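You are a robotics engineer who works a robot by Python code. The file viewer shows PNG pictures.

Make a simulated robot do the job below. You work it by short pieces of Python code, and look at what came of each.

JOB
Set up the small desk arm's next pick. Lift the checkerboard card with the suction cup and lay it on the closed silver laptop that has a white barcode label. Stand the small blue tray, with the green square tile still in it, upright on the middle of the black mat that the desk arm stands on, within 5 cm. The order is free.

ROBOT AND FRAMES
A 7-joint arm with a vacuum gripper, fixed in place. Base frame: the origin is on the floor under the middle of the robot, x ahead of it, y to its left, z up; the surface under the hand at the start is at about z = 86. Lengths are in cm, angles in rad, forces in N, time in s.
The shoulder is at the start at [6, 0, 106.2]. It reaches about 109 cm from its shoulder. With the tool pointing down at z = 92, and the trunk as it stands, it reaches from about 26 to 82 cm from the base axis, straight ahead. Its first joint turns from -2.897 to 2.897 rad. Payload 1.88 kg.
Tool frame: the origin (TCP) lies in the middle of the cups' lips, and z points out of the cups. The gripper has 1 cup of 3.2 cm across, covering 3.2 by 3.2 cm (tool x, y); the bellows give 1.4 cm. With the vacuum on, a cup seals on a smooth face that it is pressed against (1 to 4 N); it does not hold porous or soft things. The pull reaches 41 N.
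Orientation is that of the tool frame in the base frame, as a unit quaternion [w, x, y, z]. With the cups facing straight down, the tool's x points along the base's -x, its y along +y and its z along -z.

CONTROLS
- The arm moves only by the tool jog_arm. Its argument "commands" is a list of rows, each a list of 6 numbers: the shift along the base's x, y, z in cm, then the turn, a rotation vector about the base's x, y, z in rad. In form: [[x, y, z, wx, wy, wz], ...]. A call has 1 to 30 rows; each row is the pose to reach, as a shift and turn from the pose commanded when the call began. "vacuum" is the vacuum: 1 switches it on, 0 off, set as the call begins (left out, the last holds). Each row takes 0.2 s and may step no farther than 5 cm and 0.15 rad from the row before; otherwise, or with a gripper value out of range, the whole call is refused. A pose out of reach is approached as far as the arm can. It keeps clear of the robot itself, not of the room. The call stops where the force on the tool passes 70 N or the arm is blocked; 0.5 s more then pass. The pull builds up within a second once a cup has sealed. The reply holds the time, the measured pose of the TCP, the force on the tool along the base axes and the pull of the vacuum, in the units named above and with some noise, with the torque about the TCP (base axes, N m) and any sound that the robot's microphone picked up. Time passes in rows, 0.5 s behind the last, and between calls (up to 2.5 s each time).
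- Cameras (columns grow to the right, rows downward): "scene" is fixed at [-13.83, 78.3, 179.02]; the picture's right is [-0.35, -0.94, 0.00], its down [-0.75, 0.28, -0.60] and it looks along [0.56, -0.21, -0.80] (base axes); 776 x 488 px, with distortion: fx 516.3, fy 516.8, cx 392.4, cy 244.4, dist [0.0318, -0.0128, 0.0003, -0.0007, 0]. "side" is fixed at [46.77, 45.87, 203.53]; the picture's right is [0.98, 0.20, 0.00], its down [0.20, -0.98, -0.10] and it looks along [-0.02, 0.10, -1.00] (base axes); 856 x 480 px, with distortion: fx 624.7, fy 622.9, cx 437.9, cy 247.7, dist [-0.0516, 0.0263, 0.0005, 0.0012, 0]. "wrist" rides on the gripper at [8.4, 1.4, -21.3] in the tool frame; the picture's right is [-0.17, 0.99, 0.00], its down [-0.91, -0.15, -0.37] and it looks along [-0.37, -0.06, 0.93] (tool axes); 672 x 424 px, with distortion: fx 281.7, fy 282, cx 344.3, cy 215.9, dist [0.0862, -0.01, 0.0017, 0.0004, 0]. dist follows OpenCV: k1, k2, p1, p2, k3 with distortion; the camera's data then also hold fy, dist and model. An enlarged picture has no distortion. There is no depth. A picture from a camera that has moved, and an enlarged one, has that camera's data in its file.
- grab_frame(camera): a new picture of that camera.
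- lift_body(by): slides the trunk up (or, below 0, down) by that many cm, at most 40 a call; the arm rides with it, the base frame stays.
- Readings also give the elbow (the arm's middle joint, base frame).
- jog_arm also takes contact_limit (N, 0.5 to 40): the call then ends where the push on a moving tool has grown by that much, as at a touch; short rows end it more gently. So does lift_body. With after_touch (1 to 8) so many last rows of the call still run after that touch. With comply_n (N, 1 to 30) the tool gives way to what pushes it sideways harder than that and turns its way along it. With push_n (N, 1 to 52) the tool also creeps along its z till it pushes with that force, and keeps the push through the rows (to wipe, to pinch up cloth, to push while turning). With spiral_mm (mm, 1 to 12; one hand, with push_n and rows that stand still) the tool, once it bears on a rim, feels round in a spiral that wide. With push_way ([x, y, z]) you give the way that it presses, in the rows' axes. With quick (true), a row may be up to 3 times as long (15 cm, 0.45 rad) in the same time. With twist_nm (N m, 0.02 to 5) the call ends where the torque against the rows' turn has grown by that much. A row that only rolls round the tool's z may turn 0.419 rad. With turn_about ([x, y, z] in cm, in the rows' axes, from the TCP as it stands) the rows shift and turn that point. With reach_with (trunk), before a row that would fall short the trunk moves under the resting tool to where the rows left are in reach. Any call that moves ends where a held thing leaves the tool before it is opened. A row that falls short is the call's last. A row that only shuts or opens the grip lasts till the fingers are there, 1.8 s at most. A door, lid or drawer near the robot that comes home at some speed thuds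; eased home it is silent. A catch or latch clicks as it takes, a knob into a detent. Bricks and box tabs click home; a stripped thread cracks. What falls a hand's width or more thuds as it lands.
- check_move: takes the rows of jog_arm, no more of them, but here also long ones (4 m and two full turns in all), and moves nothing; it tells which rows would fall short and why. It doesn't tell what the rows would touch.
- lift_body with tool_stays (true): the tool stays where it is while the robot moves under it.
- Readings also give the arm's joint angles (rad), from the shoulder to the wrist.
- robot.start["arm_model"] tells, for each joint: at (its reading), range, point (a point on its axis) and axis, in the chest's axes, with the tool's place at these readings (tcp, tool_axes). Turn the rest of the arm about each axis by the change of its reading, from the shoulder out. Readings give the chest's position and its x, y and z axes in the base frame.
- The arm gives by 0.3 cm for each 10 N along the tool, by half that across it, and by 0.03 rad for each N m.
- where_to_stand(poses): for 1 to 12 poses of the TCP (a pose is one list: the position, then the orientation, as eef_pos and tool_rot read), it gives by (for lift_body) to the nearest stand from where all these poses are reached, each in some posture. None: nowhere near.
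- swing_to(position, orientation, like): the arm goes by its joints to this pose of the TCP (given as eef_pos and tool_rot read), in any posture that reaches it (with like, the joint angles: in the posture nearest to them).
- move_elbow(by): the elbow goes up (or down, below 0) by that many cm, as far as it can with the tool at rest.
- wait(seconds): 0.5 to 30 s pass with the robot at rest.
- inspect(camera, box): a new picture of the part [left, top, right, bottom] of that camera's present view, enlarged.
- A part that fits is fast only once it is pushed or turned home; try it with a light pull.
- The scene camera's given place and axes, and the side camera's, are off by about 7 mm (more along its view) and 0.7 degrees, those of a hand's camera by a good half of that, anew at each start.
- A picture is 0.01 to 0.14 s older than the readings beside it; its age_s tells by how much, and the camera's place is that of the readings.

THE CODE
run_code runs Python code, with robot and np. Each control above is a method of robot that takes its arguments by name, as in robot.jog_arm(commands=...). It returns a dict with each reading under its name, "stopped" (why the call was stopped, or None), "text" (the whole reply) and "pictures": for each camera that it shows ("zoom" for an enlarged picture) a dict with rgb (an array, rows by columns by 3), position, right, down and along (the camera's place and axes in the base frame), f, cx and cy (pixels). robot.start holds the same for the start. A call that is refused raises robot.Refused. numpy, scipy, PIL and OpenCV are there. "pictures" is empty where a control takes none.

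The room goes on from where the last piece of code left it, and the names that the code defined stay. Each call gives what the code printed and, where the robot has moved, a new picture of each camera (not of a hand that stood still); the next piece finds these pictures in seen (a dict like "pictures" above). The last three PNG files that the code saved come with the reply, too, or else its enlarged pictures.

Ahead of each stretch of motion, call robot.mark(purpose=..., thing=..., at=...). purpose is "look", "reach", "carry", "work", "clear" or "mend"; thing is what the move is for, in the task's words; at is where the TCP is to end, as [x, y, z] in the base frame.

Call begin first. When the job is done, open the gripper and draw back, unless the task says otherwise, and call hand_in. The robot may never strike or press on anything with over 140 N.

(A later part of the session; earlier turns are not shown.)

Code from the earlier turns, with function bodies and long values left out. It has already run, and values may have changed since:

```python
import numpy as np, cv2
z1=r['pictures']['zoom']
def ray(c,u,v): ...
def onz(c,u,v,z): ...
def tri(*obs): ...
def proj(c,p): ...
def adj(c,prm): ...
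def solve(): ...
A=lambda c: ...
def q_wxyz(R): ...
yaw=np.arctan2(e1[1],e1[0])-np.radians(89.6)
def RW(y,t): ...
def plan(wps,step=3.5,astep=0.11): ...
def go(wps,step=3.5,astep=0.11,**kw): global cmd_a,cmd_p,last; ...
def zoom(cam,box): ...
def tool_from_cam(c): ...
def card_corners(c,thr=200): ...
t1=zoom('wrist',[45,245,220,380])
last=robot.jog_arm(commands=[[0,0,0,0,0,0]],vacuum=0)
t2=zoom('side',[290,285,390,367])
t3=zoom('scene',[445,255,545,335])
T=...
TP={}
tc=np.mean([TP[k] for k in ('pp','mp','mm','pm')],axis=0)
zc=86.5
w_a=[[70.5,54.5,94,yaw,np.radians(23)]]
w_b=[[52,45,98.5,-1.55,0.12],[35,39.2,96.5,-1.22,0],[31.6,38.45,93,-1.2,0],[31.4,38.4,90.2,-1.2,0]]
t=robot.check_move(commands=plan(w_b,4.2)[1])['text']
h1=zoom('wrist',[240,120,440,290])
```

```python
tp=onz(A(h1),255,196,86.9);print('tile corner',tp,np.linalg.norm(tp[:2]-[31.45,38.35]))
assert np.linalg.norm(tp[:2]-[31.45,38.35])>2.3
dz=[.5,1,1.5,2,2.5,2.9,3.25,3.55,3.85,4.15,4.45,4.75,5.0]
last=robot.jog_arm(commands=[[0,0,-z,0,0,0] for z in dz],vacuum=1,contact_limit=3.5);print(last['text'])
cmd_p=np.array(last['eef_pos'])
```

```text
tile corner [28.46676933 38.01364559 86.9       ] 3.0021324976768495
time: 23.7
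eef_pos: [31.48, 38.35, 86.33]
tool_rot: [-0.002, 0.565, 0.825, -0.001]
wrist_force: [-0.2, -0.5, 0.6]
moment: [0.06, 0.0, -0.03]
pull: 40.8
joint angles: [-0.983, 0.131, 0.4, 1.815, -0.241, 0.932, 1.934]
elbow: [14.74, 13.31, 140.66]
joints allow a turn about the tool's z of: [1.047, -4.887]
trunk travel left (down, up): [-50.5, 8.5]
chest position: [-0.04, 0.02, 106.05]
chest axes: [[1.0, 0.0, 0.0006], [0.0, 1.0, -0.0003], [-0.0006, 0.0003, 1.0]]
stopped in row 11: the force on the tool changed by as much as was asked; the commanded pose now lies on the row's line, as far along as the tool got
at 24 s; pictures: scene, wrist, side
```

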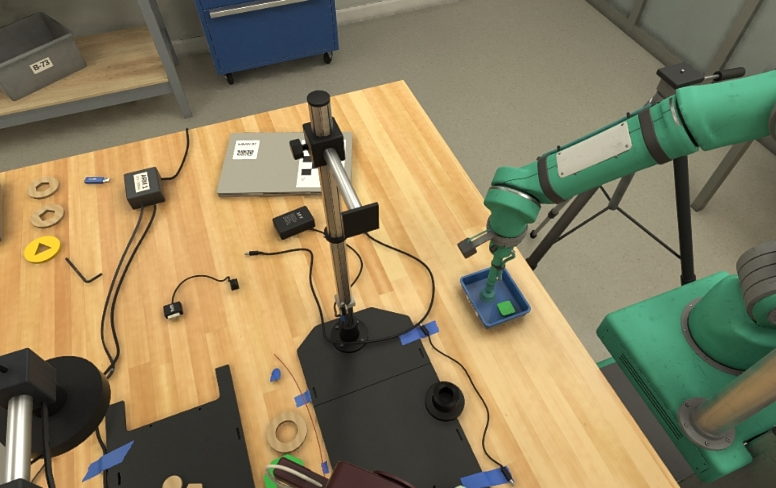

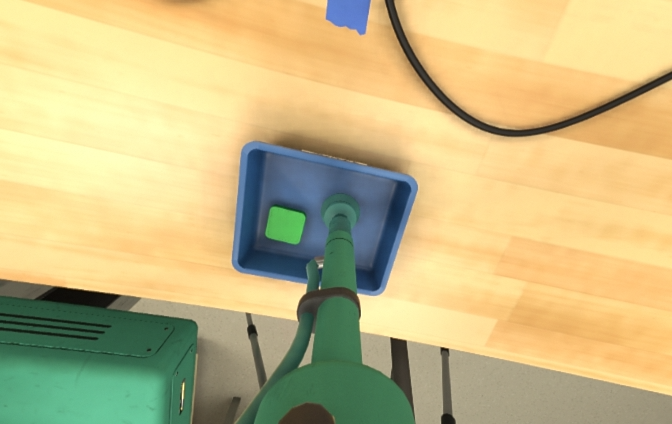

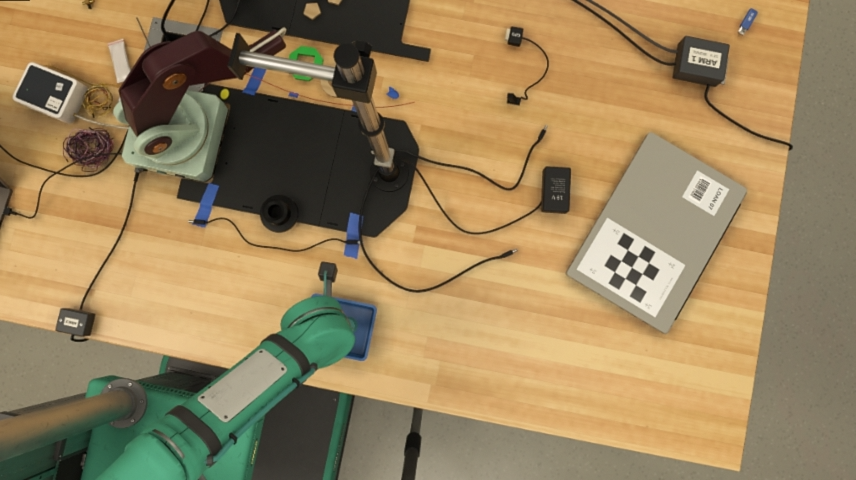

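```python
gx,gy=17.3,67.55
wps=[[31.3,38.8,89.5,-1.2,0],[28.5,43.5,92.6,-1.2,0],[22,55,92.8,-1.2,0],[17.9,65.6,92.1,-1.2,0],[gx,gy,88.4,-1.2,0]]
Y,rows=plan(wps,3.0);print(Y[:,:3].round(1))
t=robot.check_move(commands=rows)['text'];print(t);assert 'every row' in t
robot.mark(purpose='carry',thing='small blue tray',at=[gx,gy,86.9])
go(wps,3.0)
```

```text
[[31.5 38.4 87.3]
 [31.3 38.7 89.3]
 [30.3 40.5 91.4]
 [28.9 42.8 92.5]
 [27.4 45.4 92.7]
 [25.9 47.9 92.7]
 [24.4 50.5 92.8]
 [22.9 53.1 92.8]
 [21.6 55.8 92.8]
 [20.5 58.5 92.7]
 [19.4 61.3 92.6]
 [18.4 64.1 92.4]
 [17.6 66.5 91.2]
 [17.4 67.3 89.3]
 [17.3 67.6 88.4]]
every row is in reach
time: 27.1
eef_pos: [17.08, 67.72, 88.59]
tool_rot: [-0.002, 0.565, 0.825, -0.001]
wrist_force: [0.2, 1.0, -0.6]
moment: [-0.01, 0.01, 0.01]
pull: 41.0
joint angles: [-1.405, 0.747, 0.164, 1.04, -0.396, 1.405, 2.204]
elbow: [11.08, 31.3, 129.84]
joints allow a turn about the tool's z of: [0.698, -5.061]
trunk travel left (down, up): [-50.5, 8.5]
chest position: [-0.03, 0.02, 106.06]
chest axes: [[1.0, 0.0, 0.0006], [0.0, 1.0, -0.0003], [-0.0006, 0.0003, 1.0]]
at 27 s; pictures: scene, wrist, side
```

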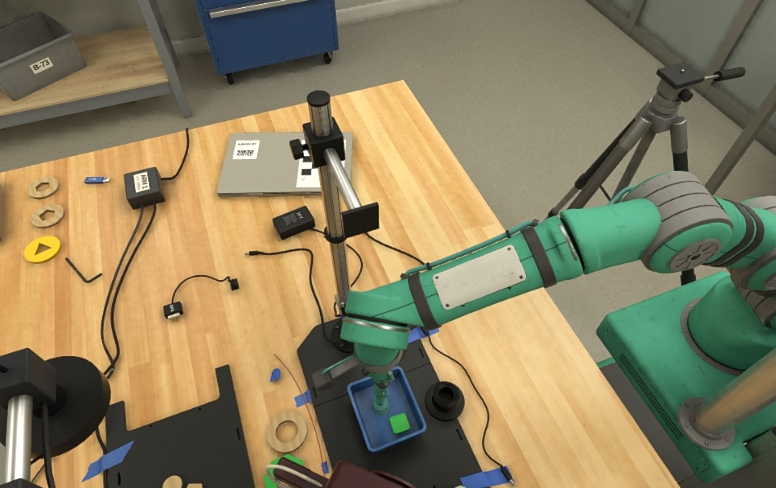

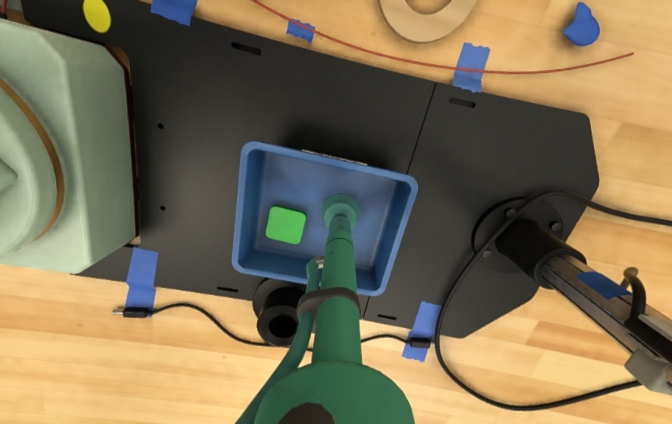

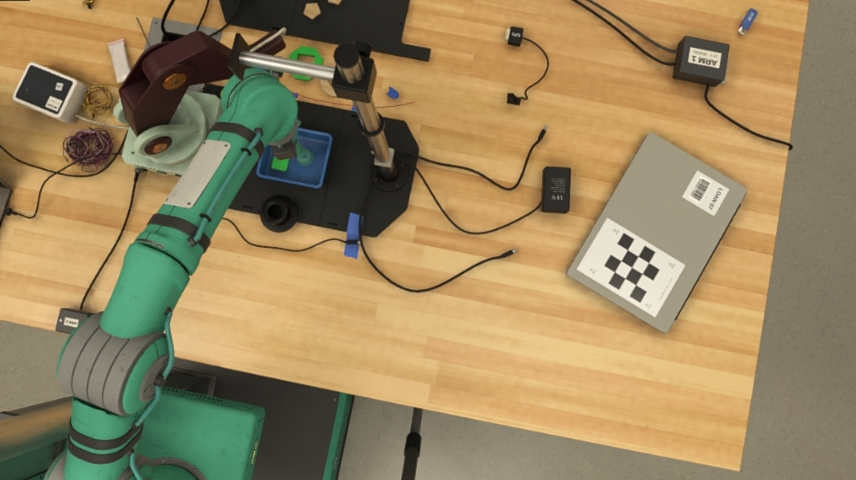

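```python
dz=[.45,.85,1.15,1.4,1.65,1.9,2.15,2.4,2.65]
last=robot.jog_arm(commands=[[0,0,-z,0,0,0] for z in dz],contact_limit=3.0);print(last['text'])
cmd_p=np.array(last['eef_pos'])
```

```text
time: 28.9
eef_pos: [17.29, 67.73, 86.95]
tool_rot: [-0.002, 0.565, 0.825, -0.001]
wrist_force: [0.5, -0.1, -0.5]
moment: [0.02, -0.04, 0.01]
pull: 40.5
joint angles: [-1.403, 0.757, 0.178, 1.042, -0.386, 1.375, 2.211]
elbow: [11.57, 31.36, 129.33]
joints allow a turn about the tool's z of: [0.698, -5.236]
trunk travel left (down, up): [-50.5, 8.5]
chest position: [-0.03, 0.03, 106.05]
chest axes: [[1.0, 0.0, 0.0006], [0.0, 1.0, -0.0004], [-0.0006, 0.0004, 1.0]]
stopped in row 7: the force on the tool changed by as much as was asked; the commanded pose now lies on the row's line, as far along as the tool got
at 29 s; pictures: scene, wrist, side
```

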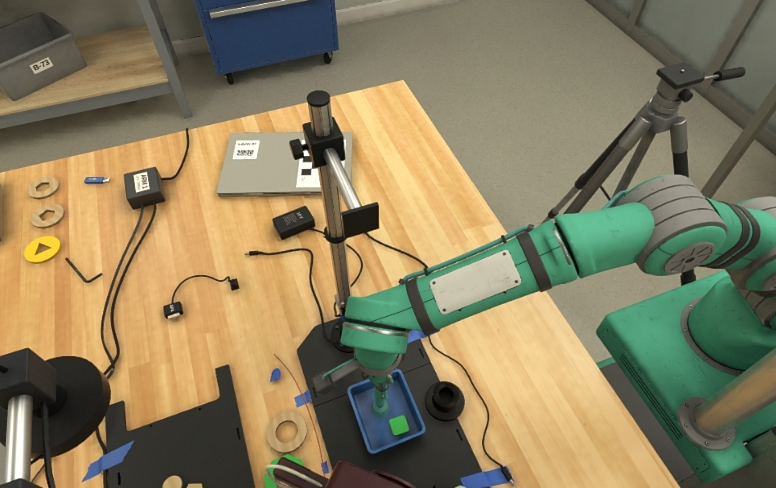

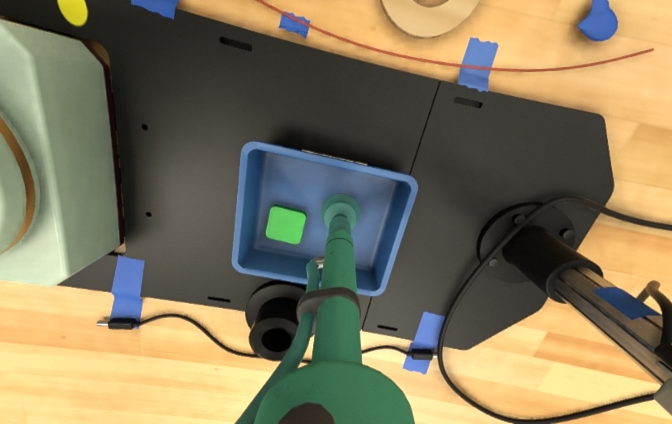

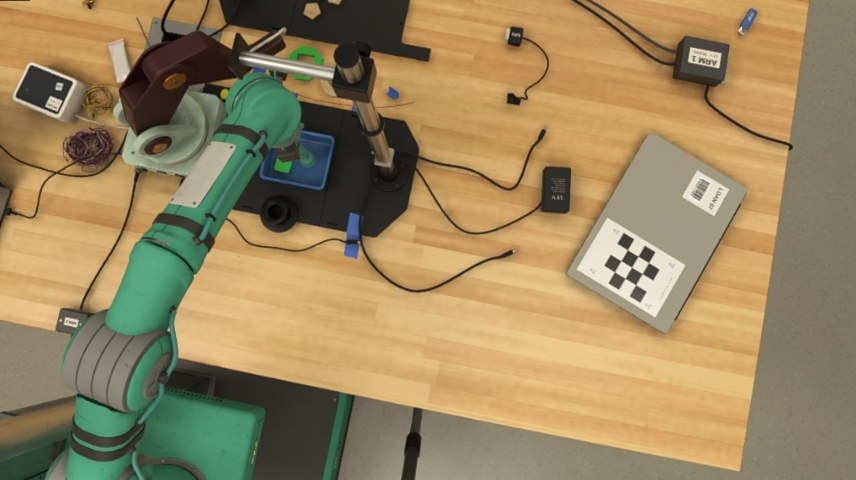

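```python
robot.mark(purpose='clear',thing='small blue tray',at=[17.0,45.0,101.0])
last=robot.jog_arm(commands=[[0,0,0,0,0,0]],vacuum=0);print(last['pull'])
assert last['pull']<2
wps=[[17.3,67.6,90.6,-1.2,0],[17.3,64.5,92.9,-1.2,0],[17.2,55,94.5,-1.2,0],[17,45,101,-1.2,0]]
Y,rows=plan(wps,3.3);print(Y[:,:3].round(1))
t=robot.check_move(commands=rows)['text'];print(t);assert 'every row' in t
go(wps,3.3)
k1=zoom('side',[160,20,460,270]);k2=zoom('scene',[260,270,540,488]);k3=zoom('side',[530,110,790,350])
```

```text
0.0
[[ 17.3  67.7  88. ]
 [ 17.3  67.6  90.2]
 [ 17.3  65.6  92.5]
 [ 17.3  62.4  93.4]
 [ 17.3  59.2  93.8]
 [ 17.2  56.   94.3]
 [ 17.2  52.9  95.3]
 [ 17.1  50.   96.8]
 [ 17.1  47.4  98.8]
 [ 17.   45.8 100.2]
 [ 17.   45.  101. ]]
every row is in reach
time: 32.2
eef_pos: [16.99, 45.15, 101.08]
tool_rot: [-0.002, 0.565, 0.825, 0.0]
wrist_force: [-0.6, 0.9, -0.6]
moment: [-0.01, 0.01, 0.0]
pull: 0.0
joint angles: [-1.328, 0.012, 0.279, 1.702, -0.379, 1.354, 2.145]
elbow: [8.23, 9.27, 144.09]
joints allow a turn about the tool's z of: [0.873, -5.061]
trunk travel left (down, up): [-50.5, 8.5]
chest position: [-0.07, 0.13, 106.16]
chest axes: [[1.0, 0.0, 0.0002], [0.0, 1.0, -0.001], [-0.0002, 0.001, 1.0]]
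at 32 s; pictures: scene, wrist, side, 091_zoom.png, 092_zoom.png, 093_zoom.png
```

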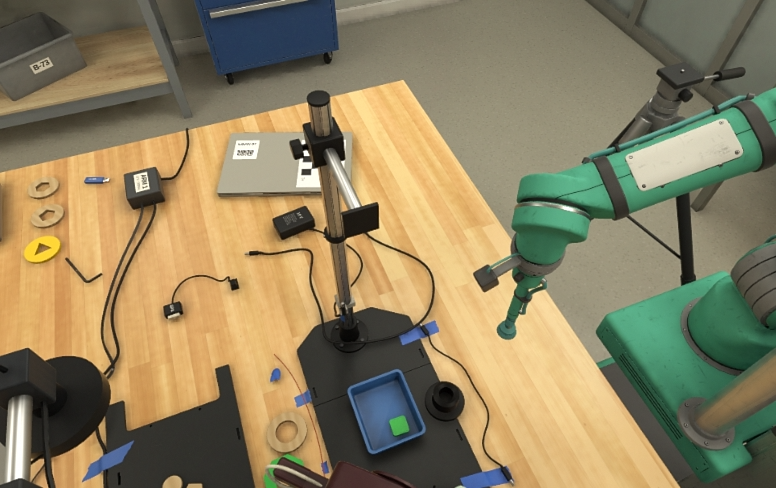

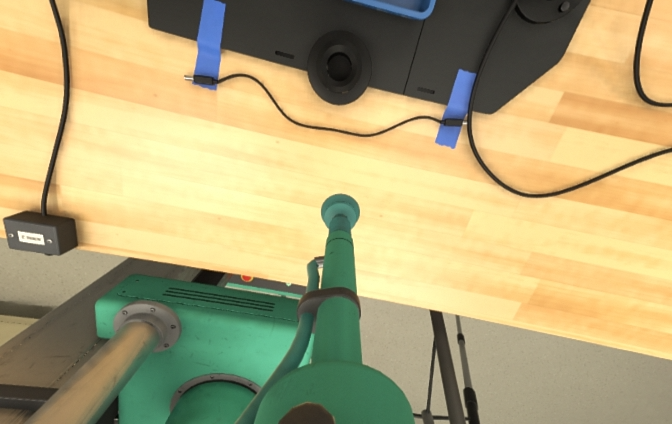

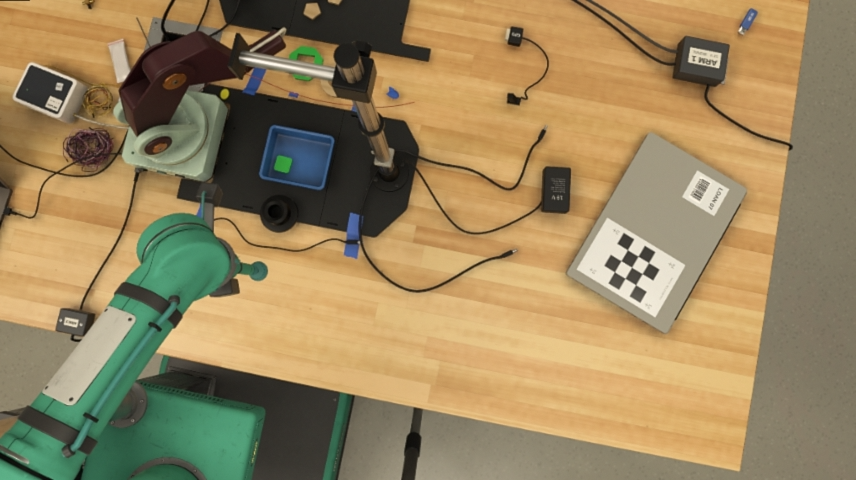

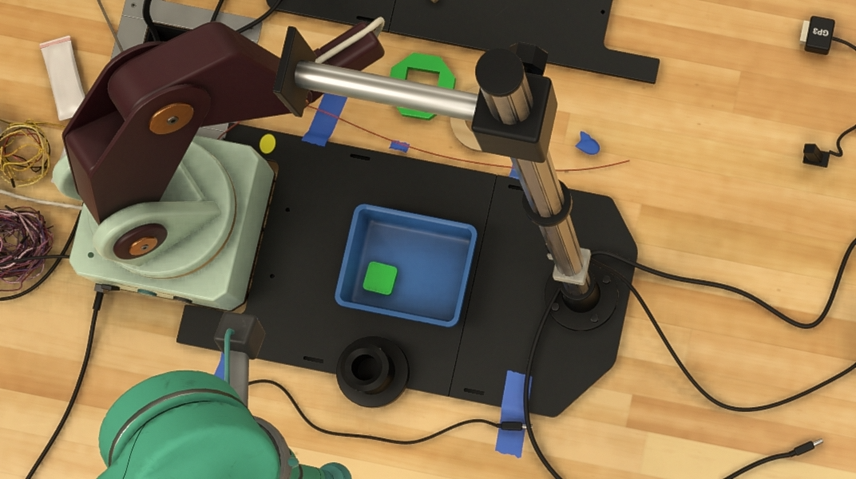

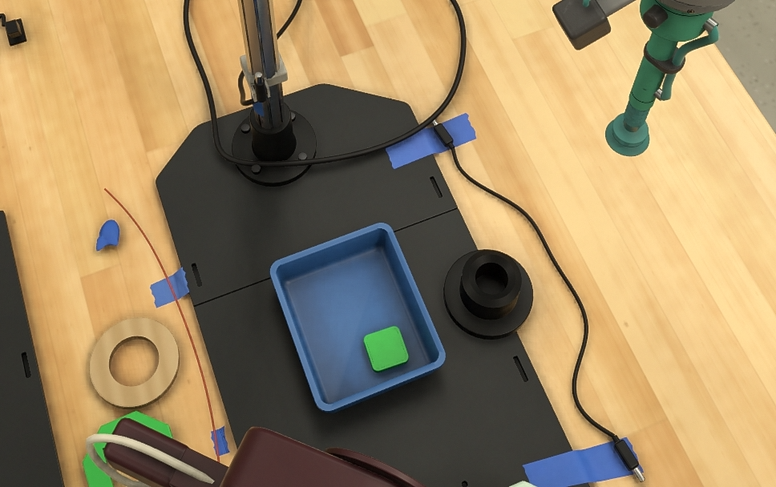

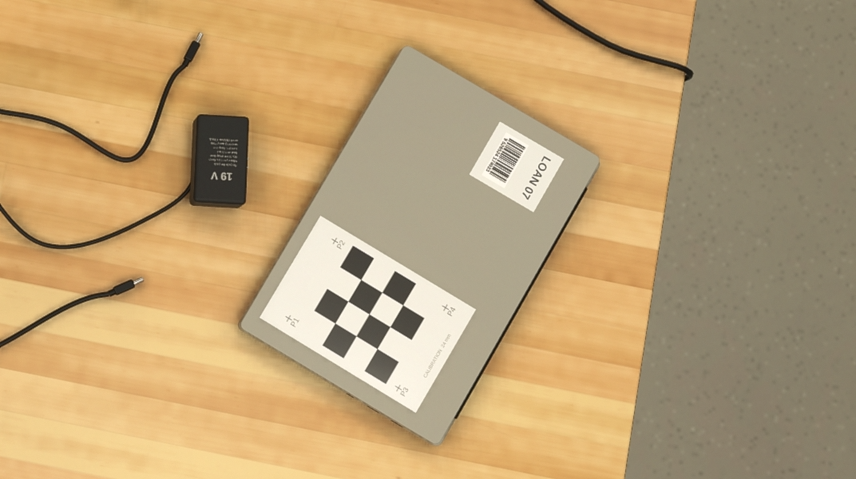

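```python
cs=[tri((A(k1),*a),(A(k2),*b))[0] for a,b in (((475,227),(273,264)),((357,207),(322,409)),((337,303),(444,362)),((456,324),(387,225)))]
c=np.mean(cs,axis=0);print(cs,c,np.linalg.norm(c[:2]-[15.95,67.15]))
```

```text
[array([21.75, 72.06, 89.86]), array([ 9.89, 72.02, 89.58]), array([ 9.91, 62.24, 89.07]), array([21.8 , 62.31, 89.13])] [15.8375 67.1575 89.41  ] 0.11274972283779708
at 32 s; pictures: none, as the robot has not moved
```

Request:
hand_in()

```text
Handed in.
```

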